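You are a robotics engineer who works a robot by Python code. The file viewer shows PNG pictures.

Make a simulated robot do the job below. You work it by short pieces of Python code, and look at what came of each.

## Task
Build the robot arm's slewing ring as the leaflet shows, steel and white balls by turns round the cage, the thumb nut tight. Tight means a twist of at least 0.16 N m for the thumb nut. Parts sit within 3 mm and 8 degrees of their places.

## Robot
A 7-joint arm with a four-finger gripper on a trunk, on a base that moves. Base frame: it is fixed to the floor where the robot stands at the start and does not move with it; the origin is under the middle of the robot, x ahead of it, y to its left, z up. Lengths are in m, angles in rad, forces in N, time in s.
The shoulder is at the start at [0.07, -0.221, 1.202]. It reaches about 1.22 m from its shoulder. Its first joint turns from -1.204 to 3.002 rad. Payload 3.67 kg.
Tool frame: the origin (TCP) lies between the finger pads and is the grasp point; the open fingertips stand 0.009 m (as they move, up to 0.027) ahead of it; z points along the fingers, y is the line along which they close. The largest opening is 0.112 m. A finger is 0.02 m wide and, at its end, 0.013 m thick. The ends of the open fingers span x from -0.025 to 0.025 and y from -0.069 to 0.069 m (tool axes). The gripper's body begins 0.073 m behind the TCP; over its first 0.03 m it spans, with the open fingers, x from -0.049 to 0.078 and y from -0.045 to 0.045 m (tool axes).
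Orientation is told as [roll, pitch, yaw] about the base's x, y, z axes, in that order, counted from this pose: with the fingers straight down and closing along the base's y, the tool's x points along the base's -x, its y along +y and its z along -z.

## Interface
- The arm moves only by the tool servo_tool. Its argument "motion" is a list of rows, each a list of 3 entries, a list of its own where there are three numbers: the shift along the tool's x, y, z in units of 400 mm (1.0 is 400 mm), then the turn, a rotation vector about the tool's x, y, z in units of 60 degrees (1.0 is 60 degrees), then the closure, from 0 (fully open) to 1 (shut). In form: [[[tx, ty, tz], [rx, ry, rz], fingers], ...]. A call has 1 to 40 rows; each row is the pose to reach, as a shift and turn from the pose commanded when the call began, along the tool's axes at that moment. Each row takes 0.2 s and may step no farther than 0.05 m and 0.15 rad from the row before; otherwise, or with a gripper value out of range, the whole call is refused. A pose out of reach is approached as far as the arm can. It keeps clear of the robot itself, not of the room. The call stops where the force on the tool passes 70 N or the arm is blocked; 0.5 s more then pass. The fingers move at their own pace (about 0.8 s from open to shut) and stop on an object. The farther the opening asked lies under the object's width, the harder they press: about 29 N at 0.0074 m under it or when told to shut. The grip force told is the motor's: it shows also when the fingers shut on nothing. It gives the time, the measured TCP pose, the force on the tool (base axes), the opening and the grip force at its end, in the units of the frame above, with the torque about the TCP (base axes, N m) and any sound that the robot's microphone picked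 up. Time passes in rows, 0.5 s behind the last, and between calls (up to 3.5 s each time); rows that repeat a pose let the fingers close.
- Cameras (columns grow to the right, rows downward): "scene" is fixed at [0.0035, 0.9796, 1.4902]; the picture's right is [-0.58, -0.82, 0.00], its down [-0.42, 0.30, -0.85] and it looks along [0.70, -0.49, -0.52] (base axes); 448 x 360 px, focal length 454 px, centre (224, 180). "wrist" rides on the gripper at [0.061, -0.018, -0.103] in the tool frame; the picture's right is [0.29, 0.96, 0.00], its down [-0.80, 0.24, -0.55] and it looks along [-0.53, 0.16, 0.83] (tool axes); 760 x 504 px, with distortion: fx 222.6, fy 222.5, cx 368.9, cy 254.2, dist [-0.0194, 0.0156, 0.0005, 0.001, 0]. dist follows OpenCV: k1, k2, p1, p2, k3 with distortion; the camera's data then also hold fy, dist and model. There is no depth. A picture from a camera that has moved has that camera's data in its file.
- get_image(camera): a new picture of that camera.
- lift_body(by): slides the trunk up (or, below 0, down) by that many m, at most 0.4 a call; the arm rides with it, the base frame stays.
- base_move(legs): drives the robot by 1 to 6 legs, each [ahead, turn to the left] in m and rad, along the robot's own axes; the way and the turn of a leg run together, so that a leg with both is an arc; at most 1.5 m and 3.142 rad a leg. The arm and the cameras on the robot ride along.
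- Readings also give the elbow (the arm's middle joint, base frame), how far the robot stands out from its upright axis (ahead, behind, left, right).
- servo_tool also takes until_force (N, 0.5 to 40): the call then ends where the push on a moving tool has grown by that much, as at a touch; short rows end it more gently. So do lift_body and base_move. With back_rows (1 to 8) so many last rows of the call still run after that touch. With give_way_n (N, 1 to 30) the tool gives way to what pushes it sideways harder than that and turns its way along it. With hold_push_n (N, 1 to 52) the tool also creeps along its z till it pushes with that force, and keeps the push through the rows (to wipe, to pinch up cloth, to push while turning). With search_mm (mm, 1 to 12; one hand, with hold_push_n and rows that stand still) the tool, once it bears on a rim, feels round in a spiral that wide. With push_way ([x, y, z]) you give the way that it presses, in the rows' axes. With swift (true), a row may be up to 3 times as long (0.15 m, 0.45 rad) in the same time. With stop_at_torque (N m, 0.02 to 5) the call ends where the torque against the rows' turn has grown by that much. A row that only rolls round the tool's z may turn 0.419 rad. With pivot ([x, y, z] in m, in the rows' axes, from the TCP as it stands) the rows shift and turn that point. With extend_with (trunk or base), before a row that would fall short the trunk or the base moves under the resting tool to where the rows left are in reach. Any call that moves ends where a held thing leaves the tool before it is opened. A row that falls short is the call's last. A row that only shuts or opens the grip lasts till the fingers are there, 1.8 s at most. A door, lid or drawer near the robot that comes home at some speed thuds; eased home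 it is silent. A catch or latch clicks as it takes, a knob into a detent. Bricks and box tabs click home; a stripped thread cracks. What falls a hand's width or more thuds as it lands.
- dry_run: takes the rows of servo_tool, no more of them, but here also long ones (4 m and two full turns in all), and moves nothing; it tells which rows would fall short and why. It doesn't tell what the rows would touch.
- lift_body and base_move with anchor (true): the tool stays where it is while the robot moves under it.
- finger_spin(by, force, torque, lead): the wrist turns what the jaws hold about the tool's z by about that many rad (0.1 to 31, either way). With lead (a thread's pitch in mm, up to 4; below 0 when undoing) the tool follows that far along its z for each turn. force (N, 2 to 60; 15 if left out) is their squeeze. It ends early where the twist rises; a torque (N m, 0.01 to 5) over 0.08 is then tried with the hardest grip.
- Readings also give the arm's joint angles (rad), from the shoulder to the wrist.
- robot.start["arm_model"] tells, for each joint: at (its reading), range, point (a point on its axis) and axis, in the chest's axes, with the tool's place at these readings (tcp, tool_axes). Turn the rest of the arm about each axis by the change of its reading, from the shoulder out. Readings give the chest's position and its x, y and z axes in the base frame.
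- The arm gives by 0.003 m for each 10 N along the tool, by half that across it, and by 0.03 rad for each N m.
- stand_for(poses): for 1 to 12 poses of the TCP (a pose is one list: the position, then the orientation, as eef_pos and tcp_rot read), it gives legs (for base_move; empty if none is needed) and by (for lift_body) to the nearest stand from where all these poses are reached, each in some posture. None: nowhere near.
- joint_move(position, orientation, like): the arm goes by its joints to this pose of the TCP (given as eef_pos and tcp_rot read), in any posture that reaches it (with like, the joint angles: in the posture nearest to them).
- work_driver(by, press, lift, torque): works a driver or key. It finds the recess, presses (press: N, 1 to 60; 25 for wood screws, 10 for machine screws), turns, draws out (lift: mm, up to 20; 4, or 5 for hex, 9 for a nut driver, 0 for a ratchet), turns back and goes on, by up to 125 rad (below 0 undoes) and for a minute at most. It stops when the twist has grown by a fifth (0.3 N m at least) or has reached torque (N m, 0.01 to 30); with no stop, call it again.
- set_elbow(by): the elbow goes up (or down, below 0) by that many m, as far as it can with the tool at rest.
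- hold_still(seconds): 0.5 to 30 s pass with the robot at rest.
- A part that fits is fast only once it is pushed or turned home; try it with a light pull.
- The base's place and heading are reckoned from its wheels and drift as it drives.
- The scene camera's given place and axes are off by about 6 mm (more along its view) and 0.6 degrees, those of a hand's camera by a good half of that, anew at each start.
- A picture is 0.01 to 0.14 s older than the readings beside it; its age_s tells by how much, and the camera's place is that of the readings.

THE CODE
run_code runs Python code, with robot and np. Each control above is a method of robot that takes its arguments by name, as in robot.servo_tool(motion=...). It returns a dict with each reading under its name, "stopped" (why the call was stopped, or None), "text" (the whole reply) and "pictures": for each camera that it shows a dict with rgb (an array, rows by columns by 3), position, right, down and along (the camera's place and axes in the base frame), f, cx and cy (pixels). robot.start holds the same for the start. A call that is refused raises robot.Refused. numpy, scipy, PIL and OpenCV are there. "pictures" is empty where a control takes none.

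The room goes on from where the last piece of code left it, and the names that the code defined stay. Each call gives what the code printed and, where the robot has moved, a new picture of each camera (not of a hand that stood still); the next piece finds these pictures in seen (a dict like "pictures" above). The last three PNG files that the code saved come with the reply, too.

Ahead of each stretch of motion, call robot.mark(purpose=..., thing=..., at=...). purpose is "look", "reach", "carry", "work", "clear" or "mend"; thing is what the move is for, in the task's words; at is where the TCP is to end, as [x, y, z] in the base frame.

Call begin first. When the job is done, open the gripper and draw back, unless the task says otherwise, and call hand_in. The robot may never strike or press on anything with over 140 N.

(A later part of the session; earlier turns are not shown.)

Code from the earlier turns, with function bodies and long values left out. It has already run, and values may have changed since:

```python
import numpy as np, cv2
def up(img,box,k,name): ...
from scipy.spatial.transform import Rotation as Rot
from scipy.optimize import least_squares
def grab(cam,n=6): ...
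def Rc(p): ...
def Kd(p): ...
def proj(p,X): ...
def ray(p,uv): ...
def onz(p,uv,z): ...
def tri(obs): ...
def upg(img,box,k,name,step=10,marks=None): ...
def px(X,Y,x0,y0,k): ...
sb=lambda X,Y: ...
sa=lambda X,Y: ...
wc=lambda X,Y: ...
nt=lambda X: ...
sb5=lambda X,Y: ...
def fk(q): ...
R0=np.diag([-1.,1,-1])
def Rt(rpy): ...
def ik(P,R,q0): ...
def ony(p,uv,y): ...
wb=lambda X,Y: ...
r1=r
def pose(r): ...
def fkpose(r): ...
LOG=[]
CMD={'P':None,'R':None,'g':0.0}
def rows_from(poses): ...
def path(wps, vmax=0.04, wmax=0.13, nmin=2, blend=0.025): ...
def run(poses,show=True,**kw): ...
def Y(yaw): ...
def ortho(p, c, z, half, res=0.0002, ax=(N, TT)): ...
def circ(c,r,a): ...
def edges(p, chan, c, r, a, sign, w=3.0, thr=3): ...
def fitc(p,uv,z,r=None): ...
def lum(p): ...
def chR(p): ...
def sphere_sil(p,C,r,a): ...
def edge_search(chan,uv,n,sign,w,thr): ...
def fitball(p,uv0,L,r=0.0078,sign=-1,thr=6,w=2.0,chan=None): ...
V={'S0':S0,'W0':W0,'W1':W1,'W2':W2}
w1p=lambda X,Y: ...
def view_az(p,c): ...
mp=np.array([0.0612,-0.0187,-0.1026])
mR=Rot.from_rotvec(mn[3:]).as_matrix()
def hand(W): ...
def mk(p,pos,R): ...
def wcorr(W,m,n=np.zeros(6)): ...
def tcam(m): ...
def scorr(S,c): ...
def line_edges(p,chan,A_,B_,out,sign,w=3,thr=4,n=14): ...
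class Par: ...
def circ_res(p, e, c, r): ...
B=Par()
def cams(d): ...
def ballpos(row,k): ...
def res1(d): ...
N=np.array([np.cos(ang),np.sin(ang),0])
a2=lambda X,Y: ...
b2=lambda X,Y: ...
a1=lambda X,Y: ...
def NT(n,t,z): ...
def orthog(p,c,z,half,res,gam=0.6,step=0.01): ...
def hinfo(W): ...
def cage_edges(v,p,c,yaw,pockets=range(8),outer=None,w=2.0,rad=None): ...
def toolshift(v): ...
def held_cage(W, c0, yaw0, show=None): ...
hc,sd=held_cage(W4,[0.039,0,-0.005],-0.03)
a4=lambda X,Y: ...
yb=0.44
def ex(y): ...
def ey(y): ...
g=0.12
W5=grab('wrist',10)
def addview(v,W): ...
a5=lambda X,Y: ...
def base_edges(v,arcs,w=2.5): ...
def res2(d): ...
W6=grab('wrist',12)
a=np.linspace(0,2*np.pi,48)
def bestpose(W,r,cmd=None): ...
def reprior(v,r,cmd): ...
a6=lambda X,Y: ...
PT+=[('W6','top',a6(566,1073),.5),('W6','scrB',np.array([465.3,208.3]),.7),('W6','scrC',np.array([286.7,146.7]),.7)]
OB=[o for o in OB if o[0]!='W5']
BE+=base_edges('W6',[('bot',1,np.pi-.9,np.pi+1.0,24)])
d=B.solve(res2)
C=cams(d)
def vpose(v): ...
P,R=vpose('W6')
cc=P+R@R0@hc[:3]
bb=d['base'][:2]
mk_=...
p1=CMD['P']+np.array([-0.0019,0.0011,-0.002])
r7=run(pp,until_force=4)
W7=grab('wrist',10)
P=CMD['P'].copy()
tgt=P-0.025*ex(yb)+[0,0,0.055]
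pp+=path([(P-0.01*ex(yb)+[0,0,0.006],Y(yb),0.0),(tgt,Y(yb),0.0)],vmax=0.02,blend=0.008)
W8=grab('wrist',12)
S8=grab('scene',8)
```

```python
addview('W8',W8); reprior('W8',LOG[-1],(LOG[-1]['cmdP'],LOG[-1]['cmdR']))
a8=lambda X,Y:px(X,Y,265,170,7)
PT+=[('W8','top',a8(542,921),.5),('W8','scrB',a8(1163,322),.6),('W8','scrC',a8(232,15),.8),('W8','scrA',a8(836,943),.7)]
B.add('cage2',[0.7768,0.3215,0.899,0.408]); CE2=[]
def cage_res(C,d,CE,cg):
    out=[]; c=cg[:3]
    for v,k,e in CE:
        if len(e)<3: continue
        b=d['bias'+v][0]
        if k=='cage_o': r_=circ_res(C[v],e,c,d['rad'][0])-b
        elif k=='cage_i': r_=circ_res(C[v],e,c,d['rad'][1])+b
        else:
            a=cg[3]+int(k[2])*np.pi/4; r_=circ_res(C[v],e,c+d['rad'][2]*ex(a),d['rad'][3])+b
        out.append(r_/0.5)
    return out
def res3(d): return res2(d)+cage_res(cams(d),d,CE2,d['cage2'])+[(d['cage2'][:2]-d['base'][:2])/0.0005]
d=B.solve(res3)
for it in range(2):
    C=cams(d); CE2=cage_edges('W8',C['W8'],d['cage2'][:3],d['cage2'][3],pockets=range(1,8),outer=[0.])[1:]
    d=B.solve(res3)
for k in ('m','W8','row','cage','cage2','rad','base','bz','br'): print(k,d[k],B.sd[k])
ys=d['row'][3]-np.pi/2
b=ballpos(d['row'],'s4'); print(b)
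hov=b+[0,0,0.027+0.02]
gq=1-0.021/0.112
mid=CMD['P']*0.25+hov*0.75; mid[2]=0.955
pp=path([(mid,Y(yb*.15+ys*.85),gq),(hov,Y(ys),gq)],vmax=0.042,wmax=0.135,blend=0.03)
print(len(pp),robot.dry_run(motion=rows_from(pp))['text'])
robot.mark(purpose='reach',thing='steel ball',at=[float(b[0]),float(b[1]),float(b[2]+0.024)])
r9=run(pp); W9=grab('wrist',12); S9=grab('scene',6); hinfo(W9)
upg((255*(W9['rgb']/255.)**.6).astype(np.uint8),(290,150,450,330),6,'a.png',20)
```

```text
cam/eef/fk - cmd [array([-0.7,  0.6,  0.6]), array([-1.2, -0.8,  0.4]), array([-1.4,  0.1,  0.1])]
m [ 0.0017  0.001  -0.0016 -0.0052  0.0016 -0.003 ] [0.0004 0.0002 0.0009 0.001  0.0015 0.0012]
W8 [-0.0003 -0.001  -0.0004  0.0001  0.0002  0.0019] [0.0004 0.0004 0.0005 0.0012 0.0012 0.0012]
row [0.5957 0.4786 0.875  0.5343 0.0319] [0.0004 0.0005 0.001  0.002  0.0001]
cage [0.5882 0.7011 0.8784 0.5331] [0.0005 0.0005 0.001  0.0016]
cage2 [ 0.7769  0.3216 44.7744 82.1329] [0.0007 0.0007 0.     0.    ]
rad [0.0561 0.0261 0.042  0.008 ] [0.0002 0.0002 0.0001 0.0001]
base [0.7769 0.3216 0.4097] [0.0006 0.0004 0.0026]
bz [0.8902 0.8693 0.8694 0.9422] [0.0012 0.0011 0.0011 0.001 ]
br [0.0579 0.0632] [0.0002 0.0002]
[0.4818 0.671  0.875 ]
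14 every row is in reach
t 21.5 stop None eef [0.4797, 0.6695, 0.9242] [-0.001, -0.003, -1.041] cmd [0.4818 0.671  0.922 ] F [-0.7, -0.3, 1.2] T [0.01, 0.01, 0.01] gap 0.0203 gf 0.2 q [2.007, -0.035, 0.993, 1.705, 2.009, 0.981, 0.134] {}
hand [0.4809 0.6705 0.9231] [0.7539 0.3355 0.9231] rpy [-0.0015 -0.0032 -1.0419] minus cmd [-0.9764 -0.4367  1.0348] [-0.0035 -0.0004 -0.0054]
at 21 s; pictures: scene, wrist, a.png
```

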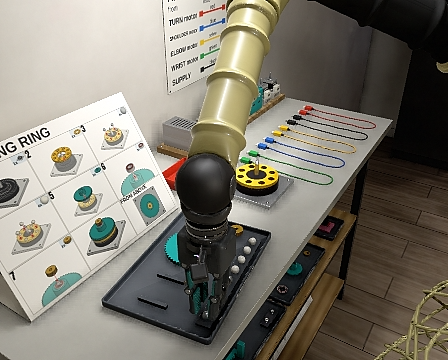

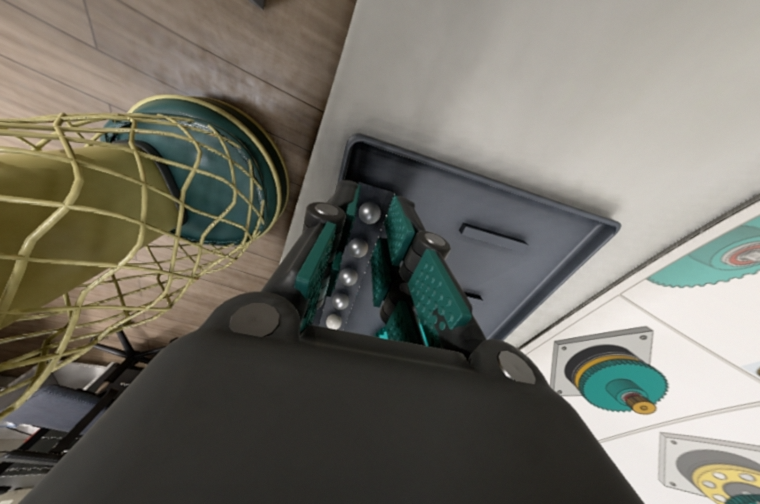

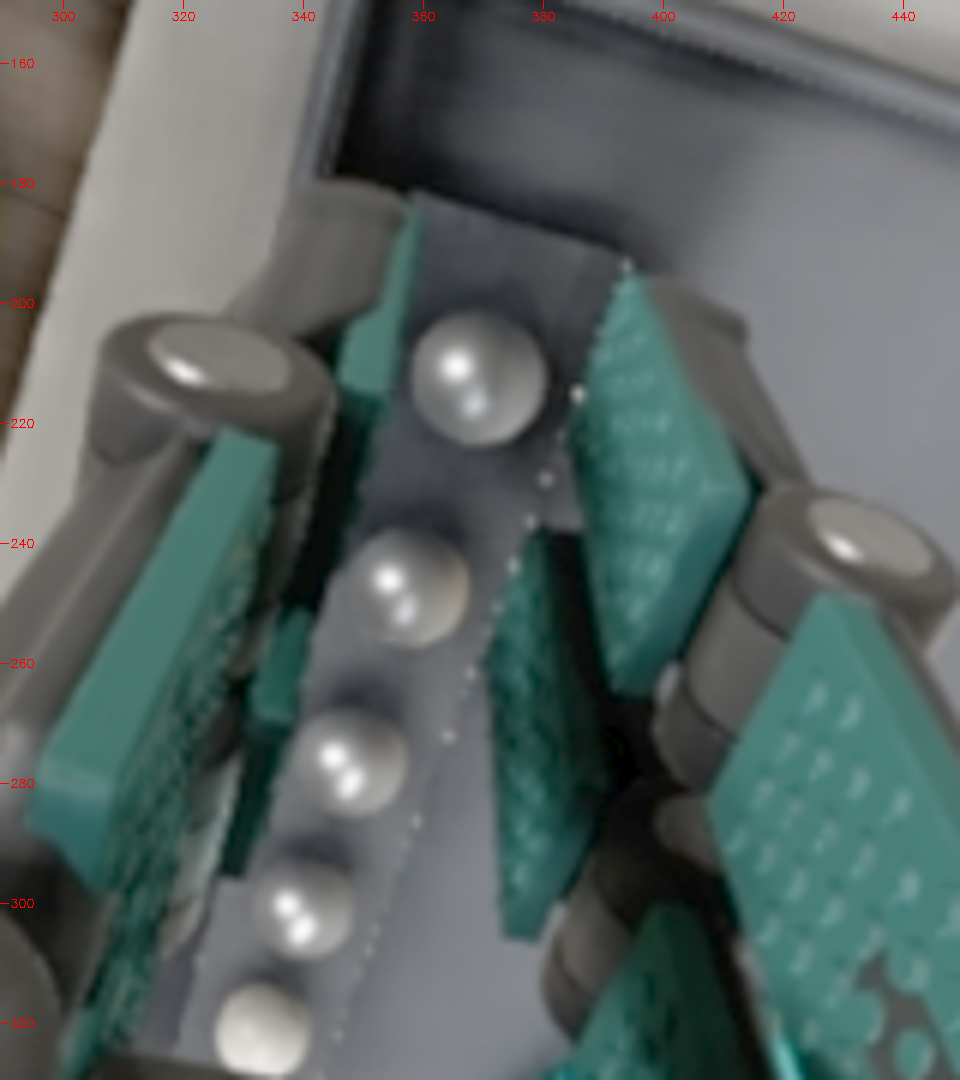

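```python
B.add('cage2',[0.7768,0.3215,0.899,0.408],[.01,.01,.01,.2]); d=B.v
for it in range(2):
    C=cams(d); CE2=cage_edges('W8',C['W8'],d['cage2'][:3],d['cage2'][3],pockets=range(1,8),outer=[0.])[1:]
    d=B.solve(res3)
print('cage2',d['cage2'],B.sd['cage2'])
addview('W9',W9); reprior('W9',LOG[-1],(LOG[-1]['cmdP'],LOG[-1]['cmdR'])); C=cams(B.v)
a9=lambda X,Y:px(X,Y,290,150,6)
for k,uv in {'s4':a9(479,379),'s3':a9(408,588),'s2':a9(353,763),'s1':a9(305,910),'w4':a9(263,1031)}.items():
    X=ballpos(d['row'],k); L=np.linalg.norm(X-C['W9']['position'])
    c_,al,sd,n=fitball(C['W9'],uv,L,w=1.5,thr=2,chan=(lum(W9)/255)**.6*255); print(k,uv,c_,proj(C['W9'],X)[0],al*L*2,sd,n); OB.append(('W9',k,uv,0.4))
d=B.solve(res3); C=cams(d)
for k in ('m','W9','row','cage2','base','bz'): print(k,d[k],B.sd[k])
tc=tcam(d['m']); print('tips',ony(tc,[a9(628,271),a9(568,445),a9(530,532),a9(487,665),a9(706,490),a9(618,695)],0.01015))
P,R=vpose('W9'); print('ball in tool',R.T@(ballpos(d['row'],'s4')-P),'pose-cmd',P-CMD['P'])
mk_=proj(tc,[[x,y,z] for x in (-.025,-.005,.005,.025) for y in (-.01015,.01015) for z in (.027,)])
upg((255*(W9['rgb']/255.)**.6).astype(np.uint8),(320,170,430,280),9,'a.png',20,marks=mk_)
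```

```text
cage2 [0.7764 0.3221 0.9001 0.4078] [0.0006 0.0005 0.0011 0.0025]
  cam/eef/fk - cmd [array([-1. , -0.4,  1. ]), array([-2.1, -1.5,  2.2]), array([-2.8, -1.6,  2.3])]
s4 [369.3333 212.6667] [369.2352 212.6982] [367.8383 213.4634] 0.016106249768252177 0.2169901426168861 48
s3 [357.5 247.5] [357.5918 247.4476] [356.5551 248.6601] 0.016093576514488277 0.3822873883386536 38
s2 [348.3333 276.6667] [348.2202 276.5011] [347.2326 277.809 ] 0.015721982267080842 0.44912416383581344 42
s1 [340.3333 301.1667] [340.6248 301.1978] [339.4153 302.298 ] 0.014844701908106276 0.18577269764413668 29
w4 [333.3333 321.3333] [333.2835 321.5936] [332.7719 323.1398] 0.015802683488162824 0.3302440069766179 44
m [ 0.0016  0.0011 -0.0013 -0.0052  0.001  -0.0029] [0.0003 0.0002 0.0008 0.0009 0.0013 0.0011]
W9 [-0.0004 -0.0007  0.0008 -0.0004 -0.0007  0.0015] [0.0004 0.0005 0.0005 0.0012 0.0012 0.0012]
row [0.5958 0.4789 0.8744 0.5332 0.0319] [0.0004 0.0004 0.0009 0.0018 0.0001]
cage2 [0.7767 0.3223 0.8996 0.4077] [0.0005 0.0005 0.001  0.0025]
base [0.7771 0.3218 0.4096] [0.0005 0.0004 0.0026]
bz [0.8897 0.8688 0.8689 0.9417] [0.0011 0.001  0.001  0.0009]
tips [[ 0.0255  0.0102  0.0255]
 [ 0.0069  0.0101  0.0229]
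 [-0.0055  0.0101  0.0254]
 [-0.0217  0.0101  0.0218]
 [ 0.0267  0.0101 -0.0232]
 [ 0.0093  0.0101 -0.024 ]]
ball in tool [0.0006 0.0023 0.0495] pose-cmd [-0.0014 -0.0011  0.0019]
at 21 s; pictures: a.png
```

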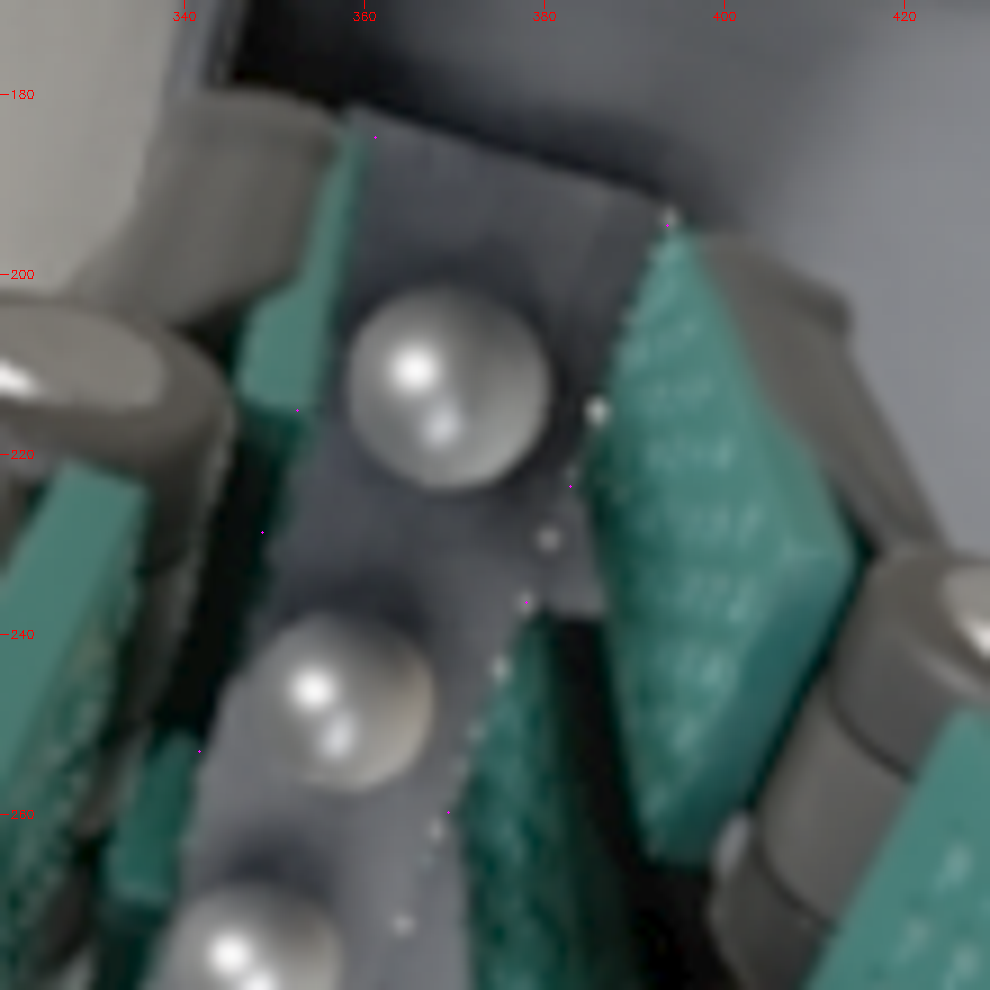

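```python
Wn=grab('wrist',8)
def ball_tool(W,guess,w=2.5):
    tc=tcam(d['m']); tc['rgb']=W['rgb']; L=np.linalg.norm(guess-tc['position'])
    c_,al,sd,n=fitball(tc,proj(tc,guess)[0],L,r=0.0079,w=w,thr=2,chan=(lum(W)/255)**.6*255)
    v=ray(tc,c_)[0]; t=(guess[2]-tc['position'][2])/v[2]; return tc['position']+v*t,c_,al*L*2,sd
g0=np.array([0.0006,0.0023,0.0495])
print(ball_tool(W9,g0)); bt=ball_tool(Wn,g0); print(bt, Wn['position']-W9['position'])
bt=bt[0]
assert np.linalg.norm(bt-g0)<0.003
p1=toolshift([bt[0],bt[1],0.010]); p2=toolshift([bt[0],bt[1],bt[2]-0.0235])
pp=path([(p1,Y(ys),gq),(p2,Y(ys),gq)],vmax=0.012,blend=0.005)
gb=1-0.009/0.112
pp+=[(p2,Y(ys),gq),(p2,Y(ys),gb),(p2,Y(ys),gb)]
r10=run(pp); W10=grab('wrist',8); hinfo(W10)
upg((255*(W10['rgb']/255.)**.6).astype(np.uint8),(310,160,430,300),8,'a.png',20,marks=sphere_sil(tcam(d['m']),np.array([0,0,0.0235]),0.0079,np.linspace(0,6.28,24)))
```

```text
(array([0.0004, 0.0025, 0.0495]), array([369.2397, 212.6951]), np.float64(0.016182431456182016), np.float64(0.21951918032048723))
(array([0.0004, 0.0025, 0.0495]), array([369.2327, 212.6945]), np.float64(0.016176952547488993), np.float64(0.22308962509945116)) [0. 0. 0.]
t 23.2 stop None eef [0.4838, 0.6732, 0.8974] [-0.001, -0.004, -1.039] cmd [0.4838 0.6726 0.896 ] F [-0.6, -0.1, -0.1] T [0.02, 0.04, 0.03] gap 0.0123 gf 12.7 q [1.981, -0.052, 0.962, 1.688, 1.993, 0.948, 0.133] {}
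hand [0.4843 0.6731 0.8956] [0.7581 0.3359 0.8956] rpy [-0.0018 -0.0029 -1.0393] minus cmd [ 0.5557  0.4466 -0.393 ] [-0.0034  0.0001 -0.0028]
at 23 s; pictures: scene, wrist, a.png
```

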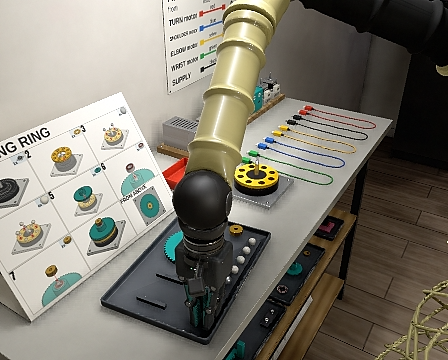

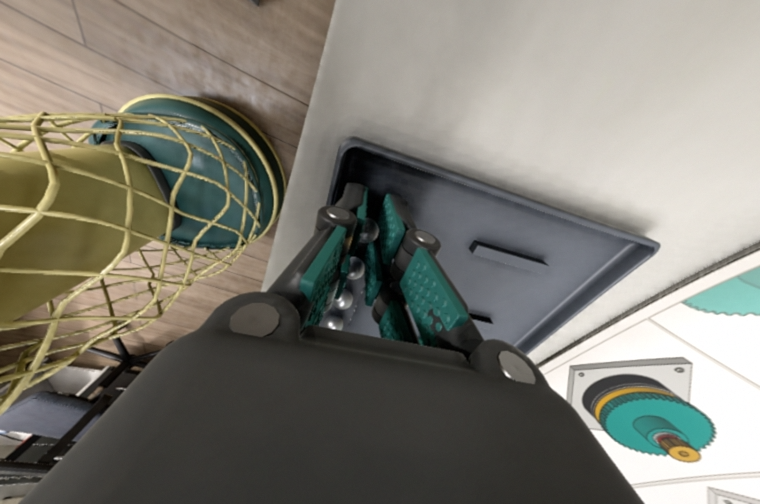

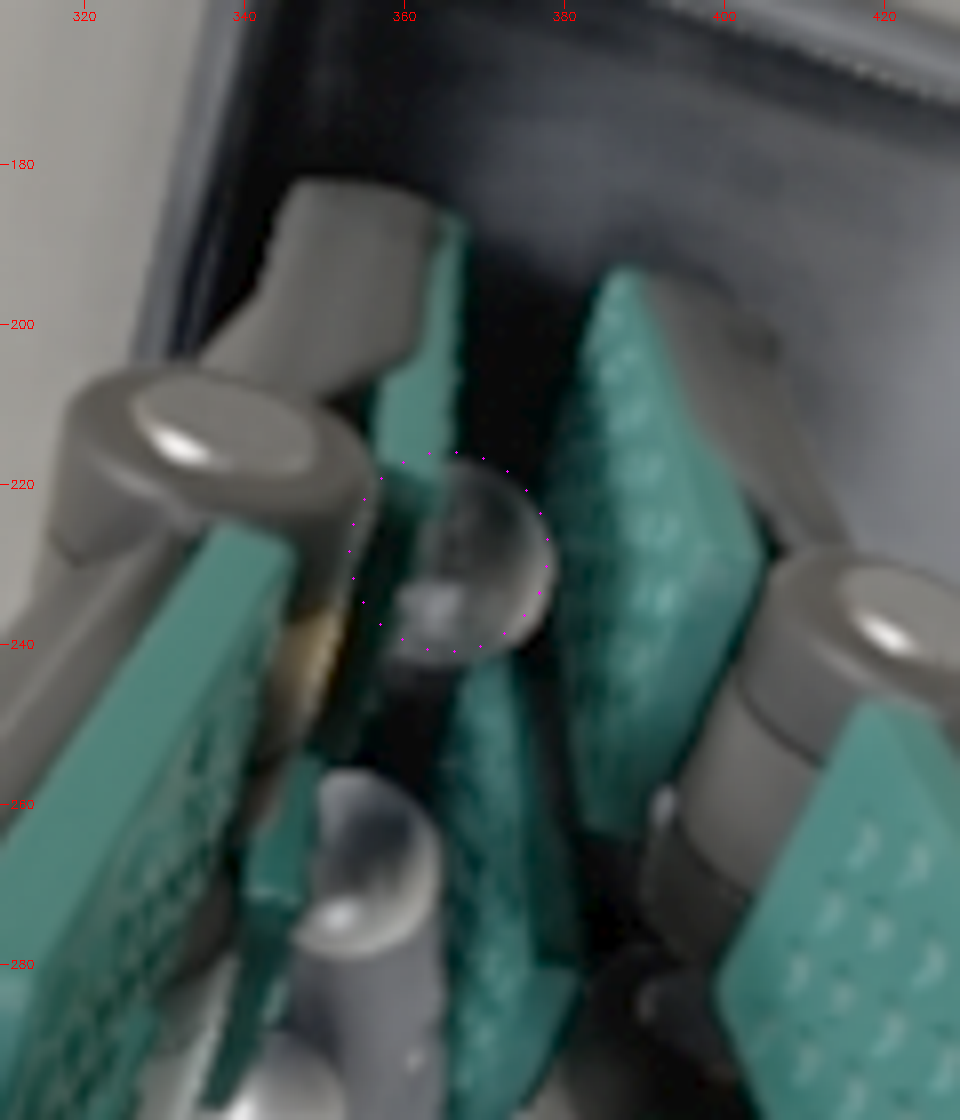

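```python
def pocket(k): cg=d['cage2']; return cg[:3]+0.042*ex(cg[3]+k*np.pi/4)
yp=d['cage2'][3]-np.pi/2
pk=pocket(6); hov=pk+[0,0,0.027+0.012]
robot.mark(purpose='carry',thing='steel ball',at=[float(pk[0]),float(pk[1]),float(pk[2]+0.029)])
P=CMD['P']; m1=P*0.85+hov*0.15; m1[2]=0.975; m2=hov.copy(); m2[2]=0.99
pp=path([(P+[0,0,0.04],Y(ys),gb),(m1,Y(ys),gb),(m2,Y(yp),gb),(hov,Y(yp),gb)],vmax=0.04,blend=0.03)
print(len(pp)); r11=run(pp); W11=grab('wrist',10); hinfo(W11)
addview('W11',W11); reprior('W11',LOG[-1],(LOG[-1]['cmdP'],LOG[-1]['cmdR'])); C=cams(B.v)
a=np.linspace(0,6.28,20)
upg((255*(W11['rgb']/255.)**.6).astype(np.uint8),(270,90,470,290),6,'a.png',20,marks=np.concatenate([proj(C['W11'],circ(pocket(k),0.008,a)) for k in range(8)]))
```

```text
17
t 27.2 stop None eef [0.7934, 0.2825, 0.9371] [0.003, -0.003, -1.164] cmd [0.7933 0.2837 0.9386] F [-0.3, 0.2, 0.3] T [0.0, 0.0, 0.01] gap 0.0123 gf 8.7 q [2.313, 0.86, 0.559, 2.22, 1.73, 0.993, -0.14] {}
hand [0.7923 0.284  0.9361] [ 0.8272 -0.1555  0.9361] rpy [ 0.0046 -0.0024 -1.165 ] minus cmd [-1.0818  0.2933 -2.4905] [-0.0004 -0.0051 -0.0019]
  cam/eef/fk - cmd [array([-1.1,  0.3, -2.5]), array([ 0.1, -1.2, -1.5]), array([-2.7, -0.9,  0.5])]
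at 27 s; pictures: scene, wrist, a.png
```

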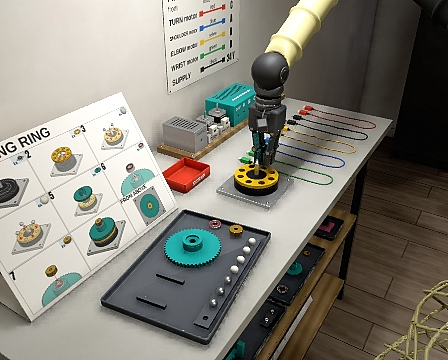

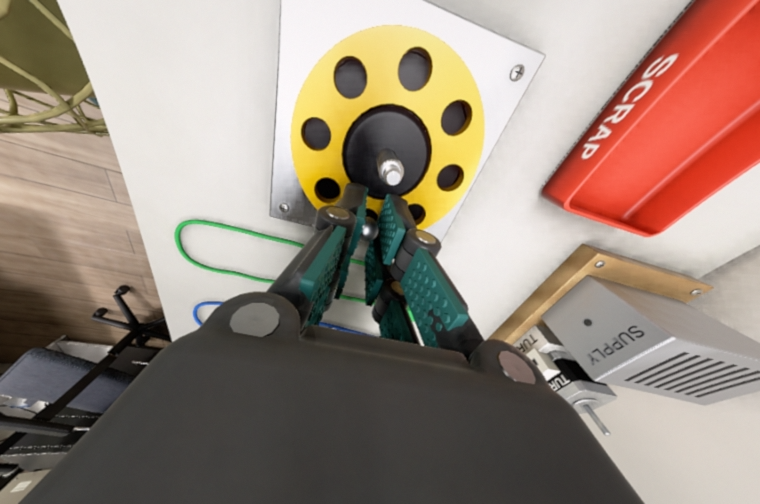

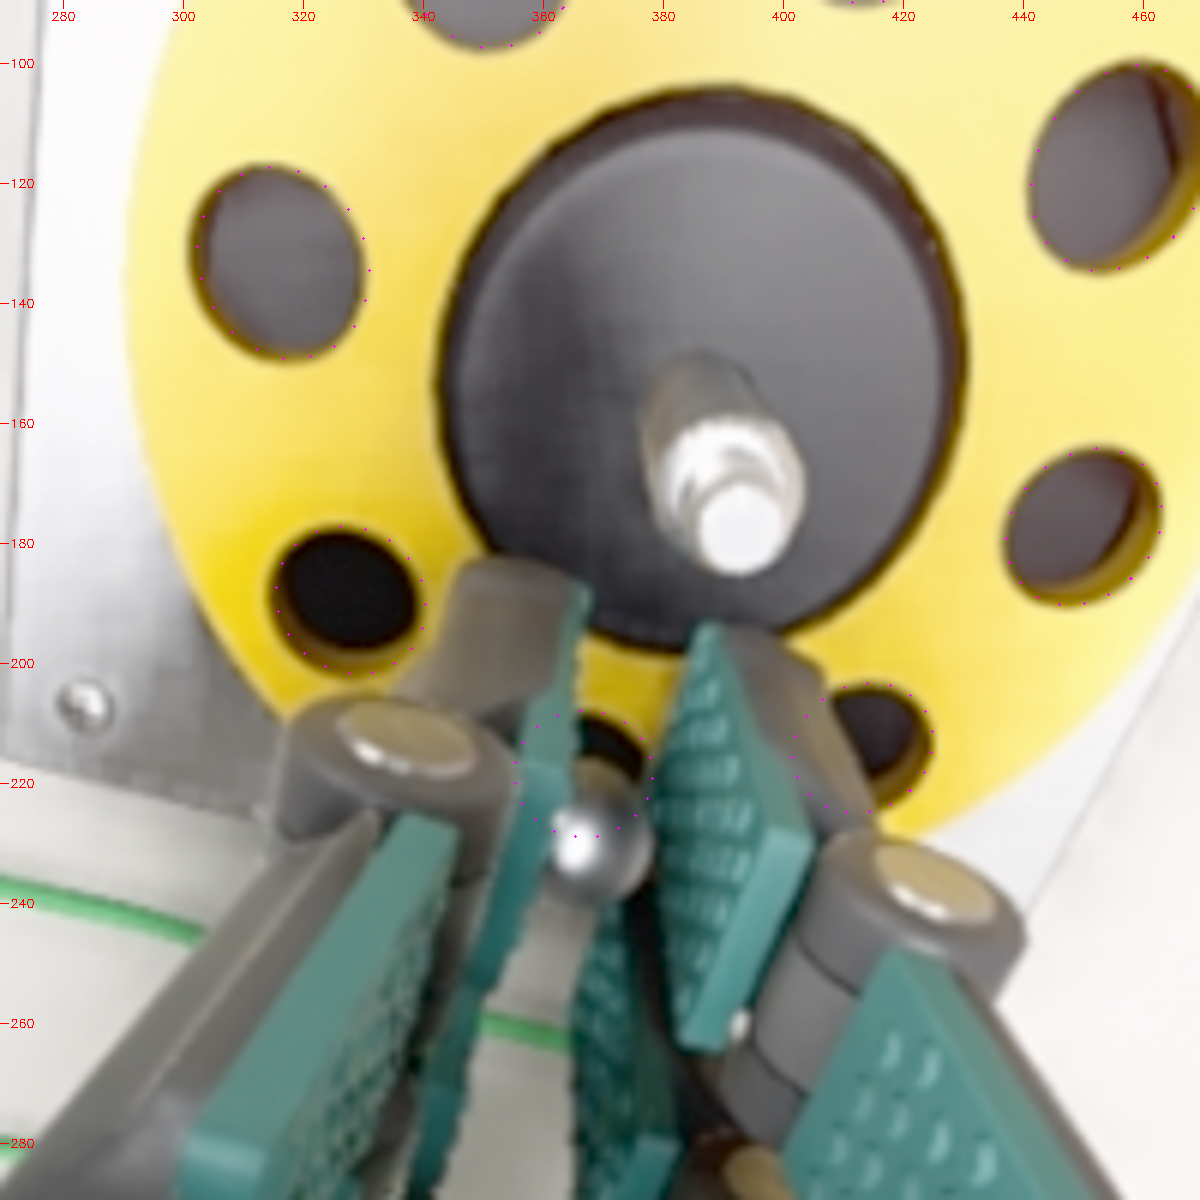

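```python
def cage_in_view(W,Pg,Rg,pockets,inner=True):
    # returns the hand's position that fits the known cage (orientation from the readings, yaw free)
    m=d['m']; cg=d['cage2']; x=np.zeros(4)
    def cam(x):
        R=Rot.from_rotvec([0,0,x[3]]).as_matrix()@Rg; return mk(W,Pg+x[:3]+R@(mp+m[:3]),R@Rot.from_rotvec(m[3:]).as_matrix()@mR)
    for it in range(3):
        q=cam(x); ce=cage_edges('x',q,cg[:3],cg[3],pockets=pockets,outer=[0.],w=3 if it==0 else 1.6)[1 if inner else 2:]
        def f(x):
            q=cam(x); o=[]
            for _,k,e in ce:
                if len(e)<3: continue
                o.append(circ_res(q,e,cg[:3],d['rad'][1]) if k=='cage_i' else circ_res(q,e,cg[:3]+d['rad'][2]*ex(cg[3]+int(k[2])*np.pi/4),d['rad'][3]))
            return np.r_[np.concatenate(o),x[:3]/0.003*0.3,x[3]/0.05*0.3]
        o=least_squares(f,x,loss='soft_l1',f_scale=.3,x_scale=1e-3); x=o.x
    return Pg+x[:3],x[3],np.median(np.abs(o.fun)),len(o.fun)
Pg,Rg=bestpose(W11,LOG[-1],(CMD['P'],CMD['R']))
Ph,dy,sd,n=cage_in_view(W11,Pg,Rg,[0,1,2,3,4,5,7]); print('hand by cage',Ph,'-cmd',Ph-CMD['P'],dy,sd,n)
err=pk-(Ph+Rg@np.array([0,0,0.027])); print('pocket - tip centre',err)
p2=CMD['P']+np.r_[err[:2]*0.7,0]; p2[2]=pk[2]+0.027+0.0025
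pp=path([(p2,Y(yp),gb)],vmax=0.005)
r12=run(pp,until_force=4); W12=grab('wrist',6)
Pg,Rg=bestpose(W12,LOG[-1],(CMD['P'],CMD['R']))
Ph,dy,sd,n=cage_in_view(W12,Pg,Rg,[0,1,2,3,4]); print('hand by cage',Ph,'-cmd',Ph-CMD['P'],dy,sd,n)
err=pk-(Ph+Rg@np.array([0,0,0.027])); print('pocket - tip centre',err)
if np.linalg.norm(err[:2])<0.0018:
    robot.mark(purpose='clear',thing='steel ball',at=[float(pk[0]),float(pk[1]),0.985])
    P=CMD['P'].copy(); CMD['g']=gq
    pp=[(P,Y(yp),gq),(P,Y(yp),gq)]+path([(np.r_[P[:2],0.985],Y(yp),gq)],vmax=0.03)
    r13=run(pp); W13=grab('wrist',8)
    upg(W13['rgb'],(270,90,470,290),5,'a.png',20)
```

```text
cam/eef/fk - cmd [array([-1.1,  0.3, -2.5]), array([ 0.1, -1.2, -1.5]), array([-2.7, -0.9,  0.5])]
hand by cage [0.793  0.2836 0.9381] -cmd [-0.0004 -0.0001 -0.0005] -0.001581155201344308 0.3873834741633397 120
pocket - tip centre [ 0.0002  0.0002 -0.0115]
t 29.2 stop None eef [0.7917, 0.2856, 0.9288] [0.003, -0.001, -1.165] cmd [0.7935 0.2838 0.9291] F [-0.4, 0.0, -1.1] T [0.02, -0.04, 0.0] gap 0.0123 gf 9.6 q [2.297, 0.853, 0.555, 2.217, 1.716, 0.979, -0.131] {}
  cam/eef/fk - cmd [array([-1.3,  0.3, -0.5]), array([-1.8,  1.8, -0.3]), array([-3. , -0.2,  0.9])]
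hand by cage [0.7927 0.285  0.9299] -cmd [-0.0008  0.0012  0.0008] 0.0009354887167844157 0.4749163134198999 98
pocket - tip centre [ 0.0005 -0.0013 -0.0033]
t 31.0 stop None eef [0.792, 0.2847, 0.9844] [0.004, -0.001, -1.165] cmd [0.7935 0.2838 0.985 ] F [0.4, -0.4, 0.4] T [-0.04, 0.0, -0.01] gap 0.0216 gf 0.1 q [2.389, 0.876, 0.583, 2.224, 1.812, 1.058, -0.18] {}
at 31 s; pictures: scene, wrist, a.png
```

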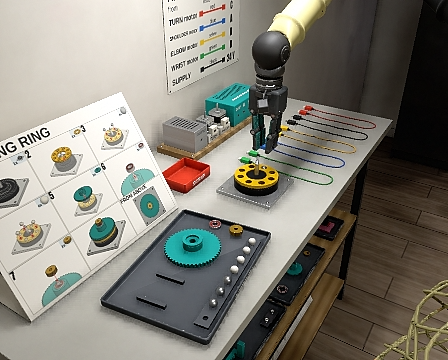

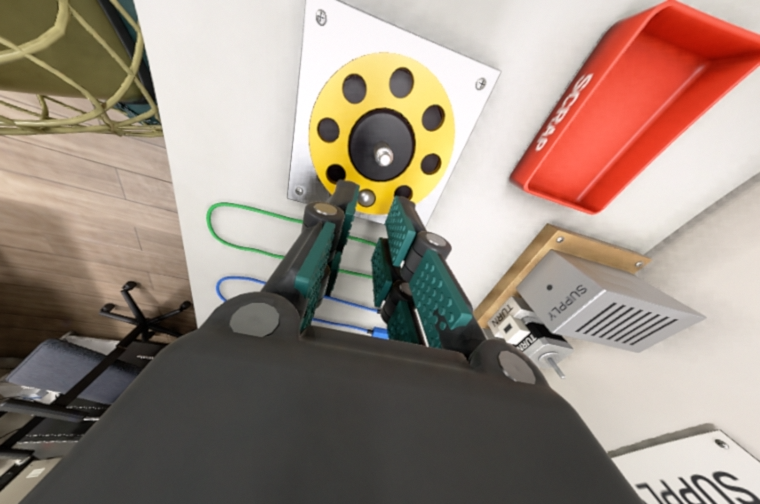

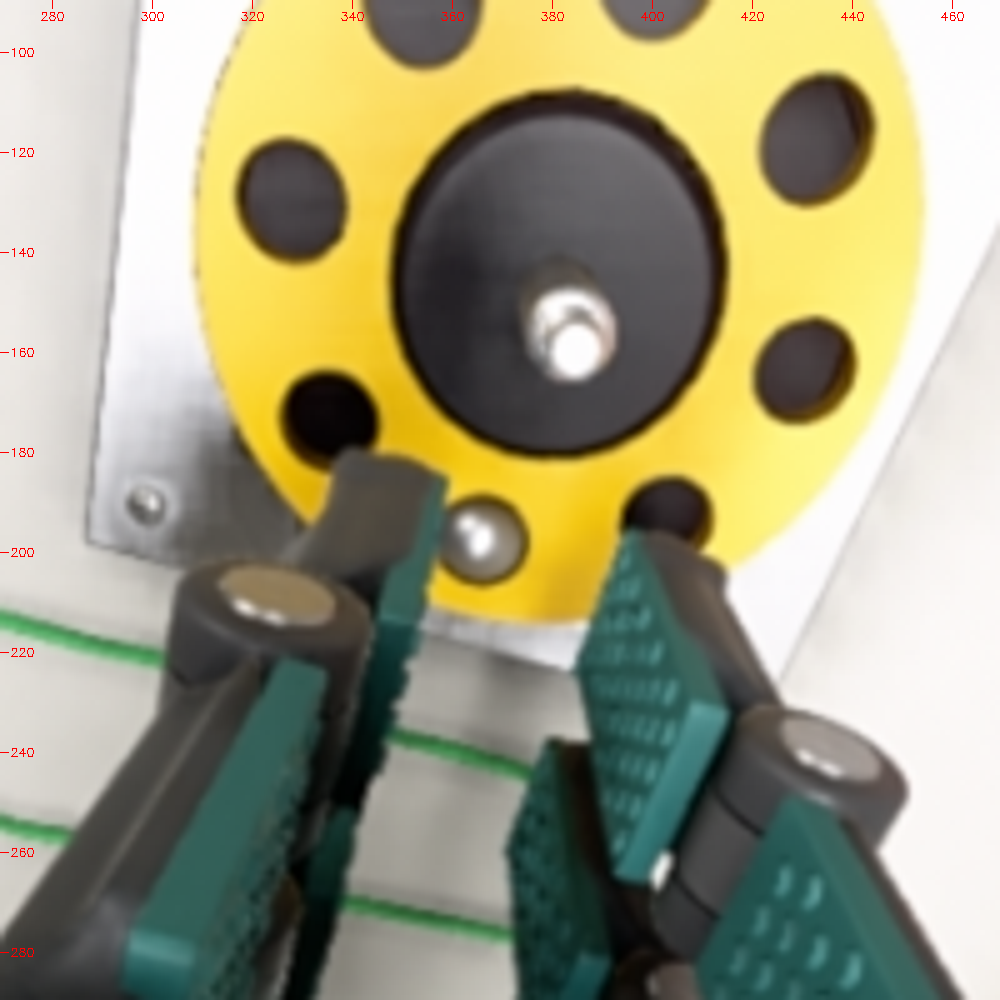

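```python
def ballvis(W,guess,w=2.0):
    return ball_tool(W,np.array(guess,float),w)
def reach_ball(k,name,yaw_from=None):
    b=ballpos(d['row'],k); tgt=b+[0,0,0.0232]
    robot.mark(purpose='reach',thing=name,at=[float(x) for x in tgt])
    P=CMD['P']; m=P*0.12+tgt*0.88; m[2]=0.965
    pp=path([(m,Y(ys),gq),(tgt+[0,0,0.035],Y(ys),gq),(tgt+[0,0,0.009],Y(ys),gq)],vmax=0.042,blend=0.03)
    pp+=[(tgt+[0,0,0.003],Y(ys),gq),(tgt,Y(ys),gq)]
    r=run(pp); W=grab('wrist',6)
    bt=ballvis(W,[0,0,0.0232]); print('ball in tool (z assumed)',bt)
    return r,W,bt
r14,W14,bt=reach_ball('s3','steel ball')
upg((255*(W14['rgb']/255.)**.6).astype(np.uint8),(310,160,430,300),7,'a.png',20,marks=sphere_sil(tcam(d['m']),np.array([0,0,0.0232]),0.0079,np.linspace(0,6.28,24)))
```

```text
t 34.4 stop None eef [0.4971, 0.6444, 0.9025] [-0.003, 0.004, -1.037] cmd [0.4984 0.6439 0.8976] F [1.1, -1.4, 10.8] T [-0.07, 0.23, -0.01] gap 0.021 gf 0.1 q [1.991, 0.005, 0.962, 1.761, 1.958, 0.937, 0.154] {}
ball in tool (z assumed) (array([0.0014, 0.0022, 0.0232]), array([369.4327, 227.6681]), np.float64(0.015798368542180505), np.float64(0.3559466955776634))
at 34 s; pictures: scene, wrist, a.png
```

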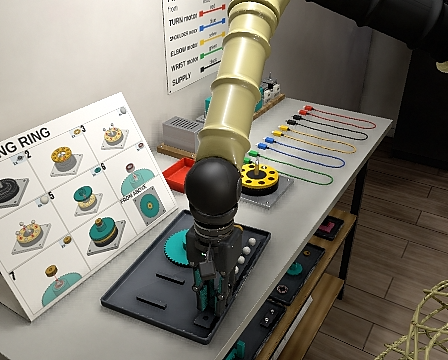

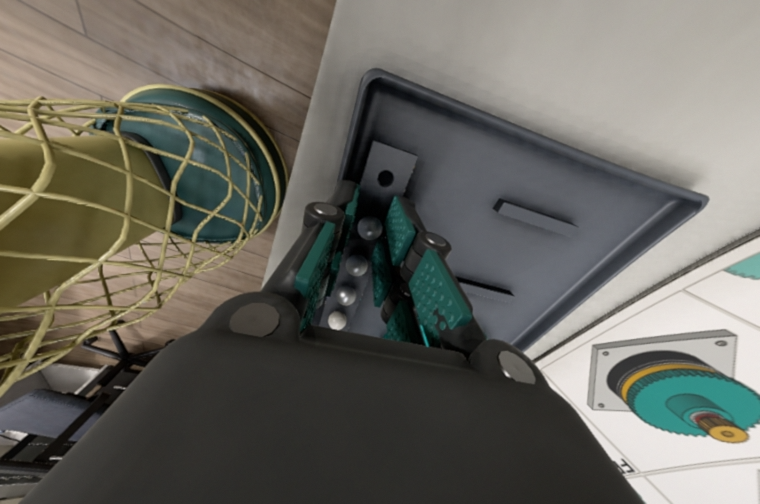

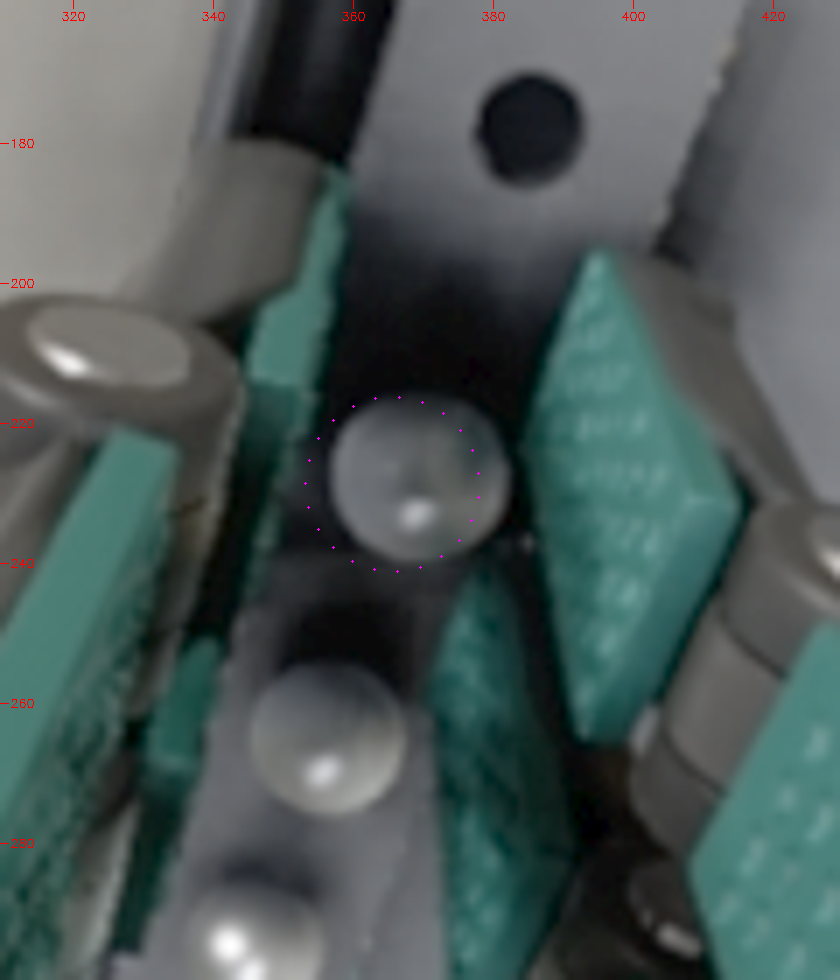

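```python
b=ballpos(d['row'],'s3'); gq=1-0.0175/0.112
tgt=b+[0,0,0.0232]+0.0015*N
robot.mark(purpose='mend',thing='steel ball',at=[float(x) for x in tgt])
pp=[(CMD['P']+[0,0,0.006]+0.001*N,Y(ys),gq),(tgt+[0,0,0.006]+0.0005*N,Y(ys),gq),(tgt+[0,0,0.003],Y(ys),gq),(tgt,Y(ys),gq)]
r15=run(pp); W15=grab('wrist',6); bt=ballvis(W15,[0,0,0.0232]); print(bt)
upg((255*(W15['rgb']/255.)**.6).astype(np.uint8),(310,160,430,300),7,'a.png',20,marks=sphere_sil(tcam(d['m']),np.array([0,0,0.0232]),0.0079,np.linspace(0,6.28,24)))
```

```text
t 35.5 stop None eef [0.4984, 0.6451, 0.8985] [0.003, 0.002, -1.037] cmd [0.4997 0.6446 0.8976] F [0.8, 0.0, -0.1] T [0.0, 0.01, 0.01] gap 0.0171 gf 0.1 q [1.99, 0.002, 0.955, 1.761, 1.95, 0.934, 0.159] {}
(array([-0.0003, -0.0006,  0.0232]), array([364.5763, 228.8339]), np.float64(0.016244176083645367), np.float64(0.34650398909587016))
at 35 s; pictures: scene, wrist, a.png
```

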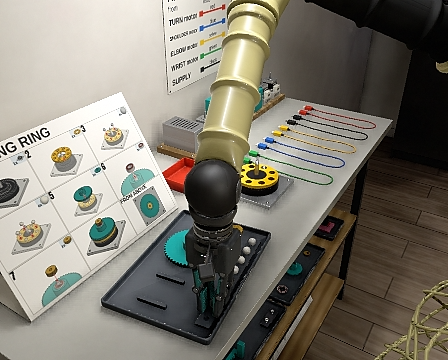

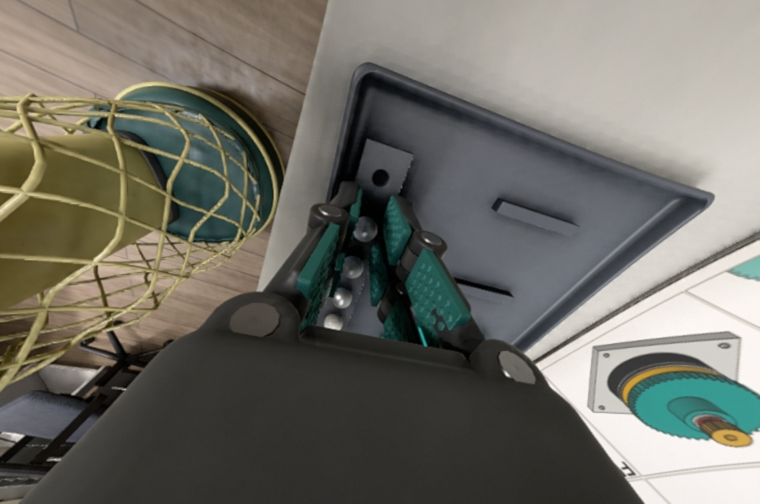

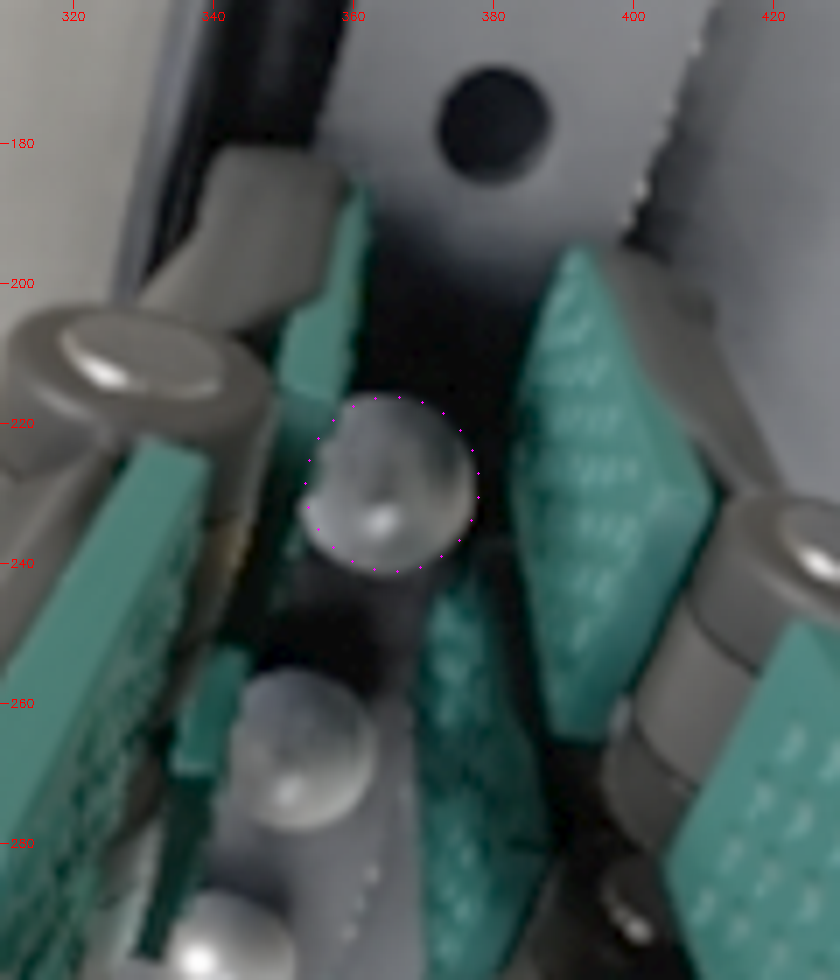

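```python
def close_ball(name):
    P=CMD['P'].copy(); robot.mark(purpose='reach',thing=name,at=[float(x) for x in P])
    r=run([(P,CMD['R'],gb)]); assert 0.0108<r['finger_gap']<0.0145 and r['gripper_force']>4, 'grip'
    return r
def carry_ball(k,name,yaw,ztop=0.985,dz=0.002):
    pk=pocket(k); tgt=pk+[0,0,0.027+dz]
    robot.mark(purpose='carry',thing=name,at=[float(x) for x in tgt])
    P=CMD['P']; m1=P*0.85+tgt*0.15; m1[2]=min(0.97,ztop); m2=tgt.copy(); m2[2]=ztop
    pp=path([(P+[0,0,0.035],CMD['R'],gb),(m1,Y(ys*.85+yaw*.15),gb),(m2,Y(yaw),gb),(tgt+[0,0,0.009],Y(yaw),gb)],vmax=0.04,blend=0.025)
    pp+=[(tgt+[0,0,0.004],Y(yaw),gb),(tgt+[0,0,0.001],Y(yaw),gb),(tgt,Y(yaw),gb)]
    r=run(pp); return r
def check_pocket(k,pockets):
    W=grab('wrist',6); Pg,Rg=bestpose(W,LOG[-1],(CMD['P'],CMD['R']))
    Ph,dy,sd,n=cage_in_view(W,Pg,Rg,pockets,inner=False); err=pocket(k)-(Ph+Rg@np.array([0,0,0.027]))
    print('hand-cmd',(Ph-CMD['P'])*1000,'dyaw %.3f sd %.2f n %d'%(dy,sd,n),'pocket - tip',err*1000)
    m=d['m']; R=Rot.from_rotvec([0,0,dy]).as_matrix()@Rg; q=mk(W,Ph+R@(mp+m[:3]),R@Rot.from_rotvec(m[3:]).as_matrix()@mR)
    upg((255*(W['rgb']/255.)**.7).astype(np.uint8),(240,110,520,340),4,'a.png',20,marks=np.concatenate([proj(q,circ(pocket(j),0.008,np.linspace(0,6.28,20))) for j in range(8)]))
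    return err,W
def release_ball(name,z=0.98):
    P=CMD['P'].copy(); R=CMD['R']; robot.mark(purpose='clear',thing=name,at=[float(P[0]),float(P[1]),z]); CMD['g']=gq
    return run([(P,R,gq),(P,R,gq)]+path([(np.r_[P[:2],z],R,gq)],vmax=0.03))
close_ball('steel ball'); carry_ball(0,'steel ball',yp)
err,Wc=check_pocket(0,[1,2,3,4,5])
```

```text
t 36.7 stop None eef [0.4983, 0.645, 0.8983] [0.003, 0.002, -1.037] cmd [0.4997 0.6446 0.8976] F [-1.0, 1.1, 0.2] T [0.04, 0.0, 0.03] gap 0.0121 gf 10.9 q [1.99, 0.003, 0.955, 1.763, 1.948, 0.932, 0.159] {}
t 40.5 stop None eef [0.8142, 0.3395, 0.9284] [0.005, -0.002, -1.16] cmd [0.8153 0.3389 0.9286] F [0.6, -0.5, -0.9] T [0.0, -0.04, -0.02] gap 0.0121 gf 11.1 q [2.218, 0.777, 0.637, 2.093, 1.782, 0.986, -0.178] {}
  cam/eef/fk - cmd [array([-1.3,  0.6, -0.9]), array([-1.1,  0.6, -0.2]), array([-1.2,  0.6,  1. ])]
hand-cmd [-0.8747  0.3041 -0.2353] dyaw 0.000 sd 0.15 n 74 pocket - tip [ 0.7716 -0.3084 -1.7649]
at 41 s; pictures: scene, wrist, a.png
```

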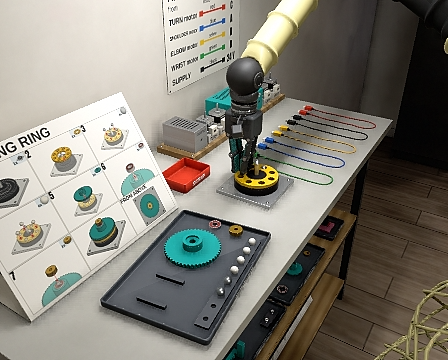

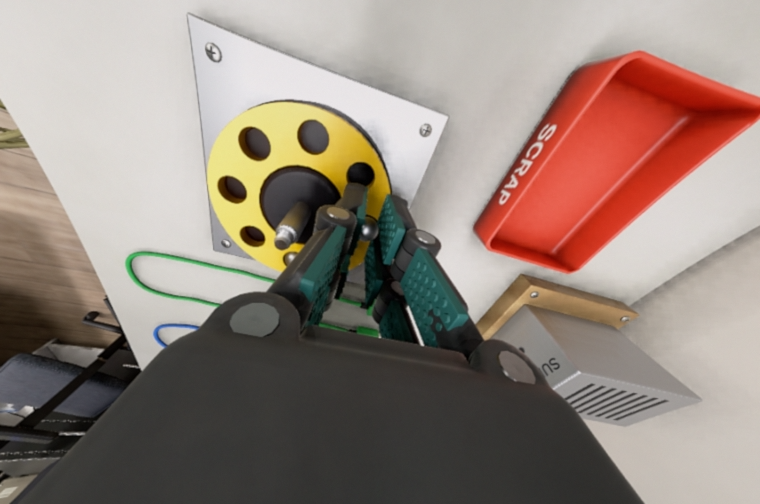

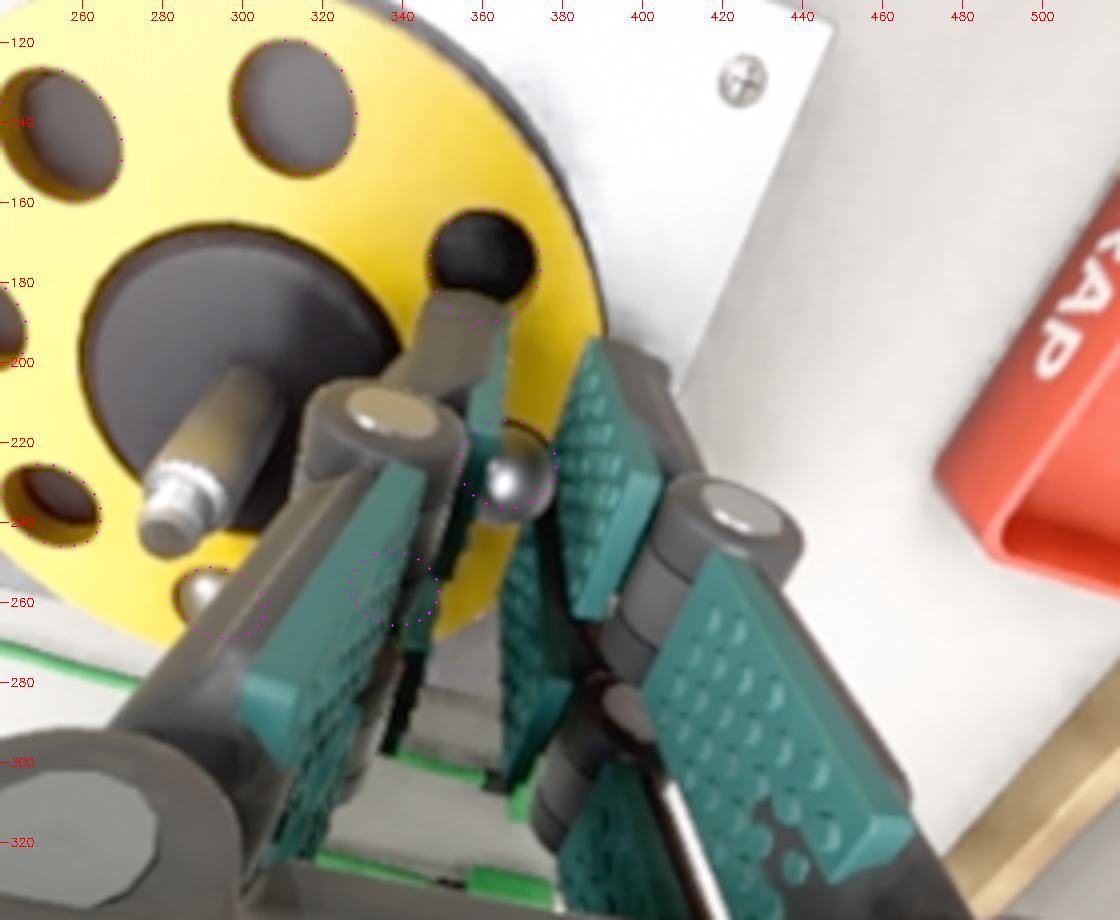

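```python
release_ball('steel ball'); Wr=grab('wrist',4); upg(Wr['rgb'],(240,90,480,300),4,'b.png',20)
def reach_ball(k,name,off=0.0022):
    b=ballpos(d['row'],k); tgt=b+[0,0,0.0232]+off*N
    robot.mark(purpose='reach',thing=name,at=[float(x) for x in tgt])
    P=CMD['P']; m=P*0.12+tgt*0.88; m[2]=0.965
    pp=path([(m,Y(ys),gq),(tgt+[0,0,0.04],Y(ys),gq),(tgt+[0,0,0.014],Y(ys),gq)],vmax=0.042,blend=0.03)
    pp+=[(tgt+[0,0,z],Y(ys),gq) for z in (0.008,0.003,0.0)]
    r=run(pp); W=grab('wrist',6)
    bt=ballvis(W,[0,0,0.0232]); print('ball in tool (z assumed)',bt)
    upg((255*(W['rgb']/255.)**.6).astype(np.uint8),(310,160,430,300),6,'c.png',20,marks=sphere_sil(tcam(d['m']),np.array([0,0,0.0232]),0.0079,np.linspace(0,6.28,24)))
    return r,W,bt[0]
r_,W_,bt=reach_ball('s2','steel ball')
```

```text
t 42.5 stop None eef [0.8152, 0.3386, 0.9821] [0.005, -0.001, -1.16] cmd [0.8153 0.3389 0.98  ] F [0.1, -0.1, -0.1] T [0.01, -0.05, 0.03] gap 0.0174 gf 0.0 q [2.293, 0.796, 0.663, 2.096, 1.857, 1.058, -0.218] {}
t 45.8 stop None eef [0.5157, 0.6171, 0.8978] [0.002, 0.002, -1.037] cmd [0.5166 0.6175 0.8976] F [-0.8, 0.3, 0.2] T [0.01, 0.0, 0.05] gap 0.0174 gf 0.1 q [2.011, 0.051, 0.934, 1.827, 1.927, 0.911, 0.169] {}
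ball in tool (z assumed) (array([ 0.0013, -0.0005,  0.0232]), array([365.3937, 226.8066]), np.float64(0.016180307361220433), np.float64(0.4810021755258172))
at 46 s; pictures: scene, wrist, b.png, c.png
```

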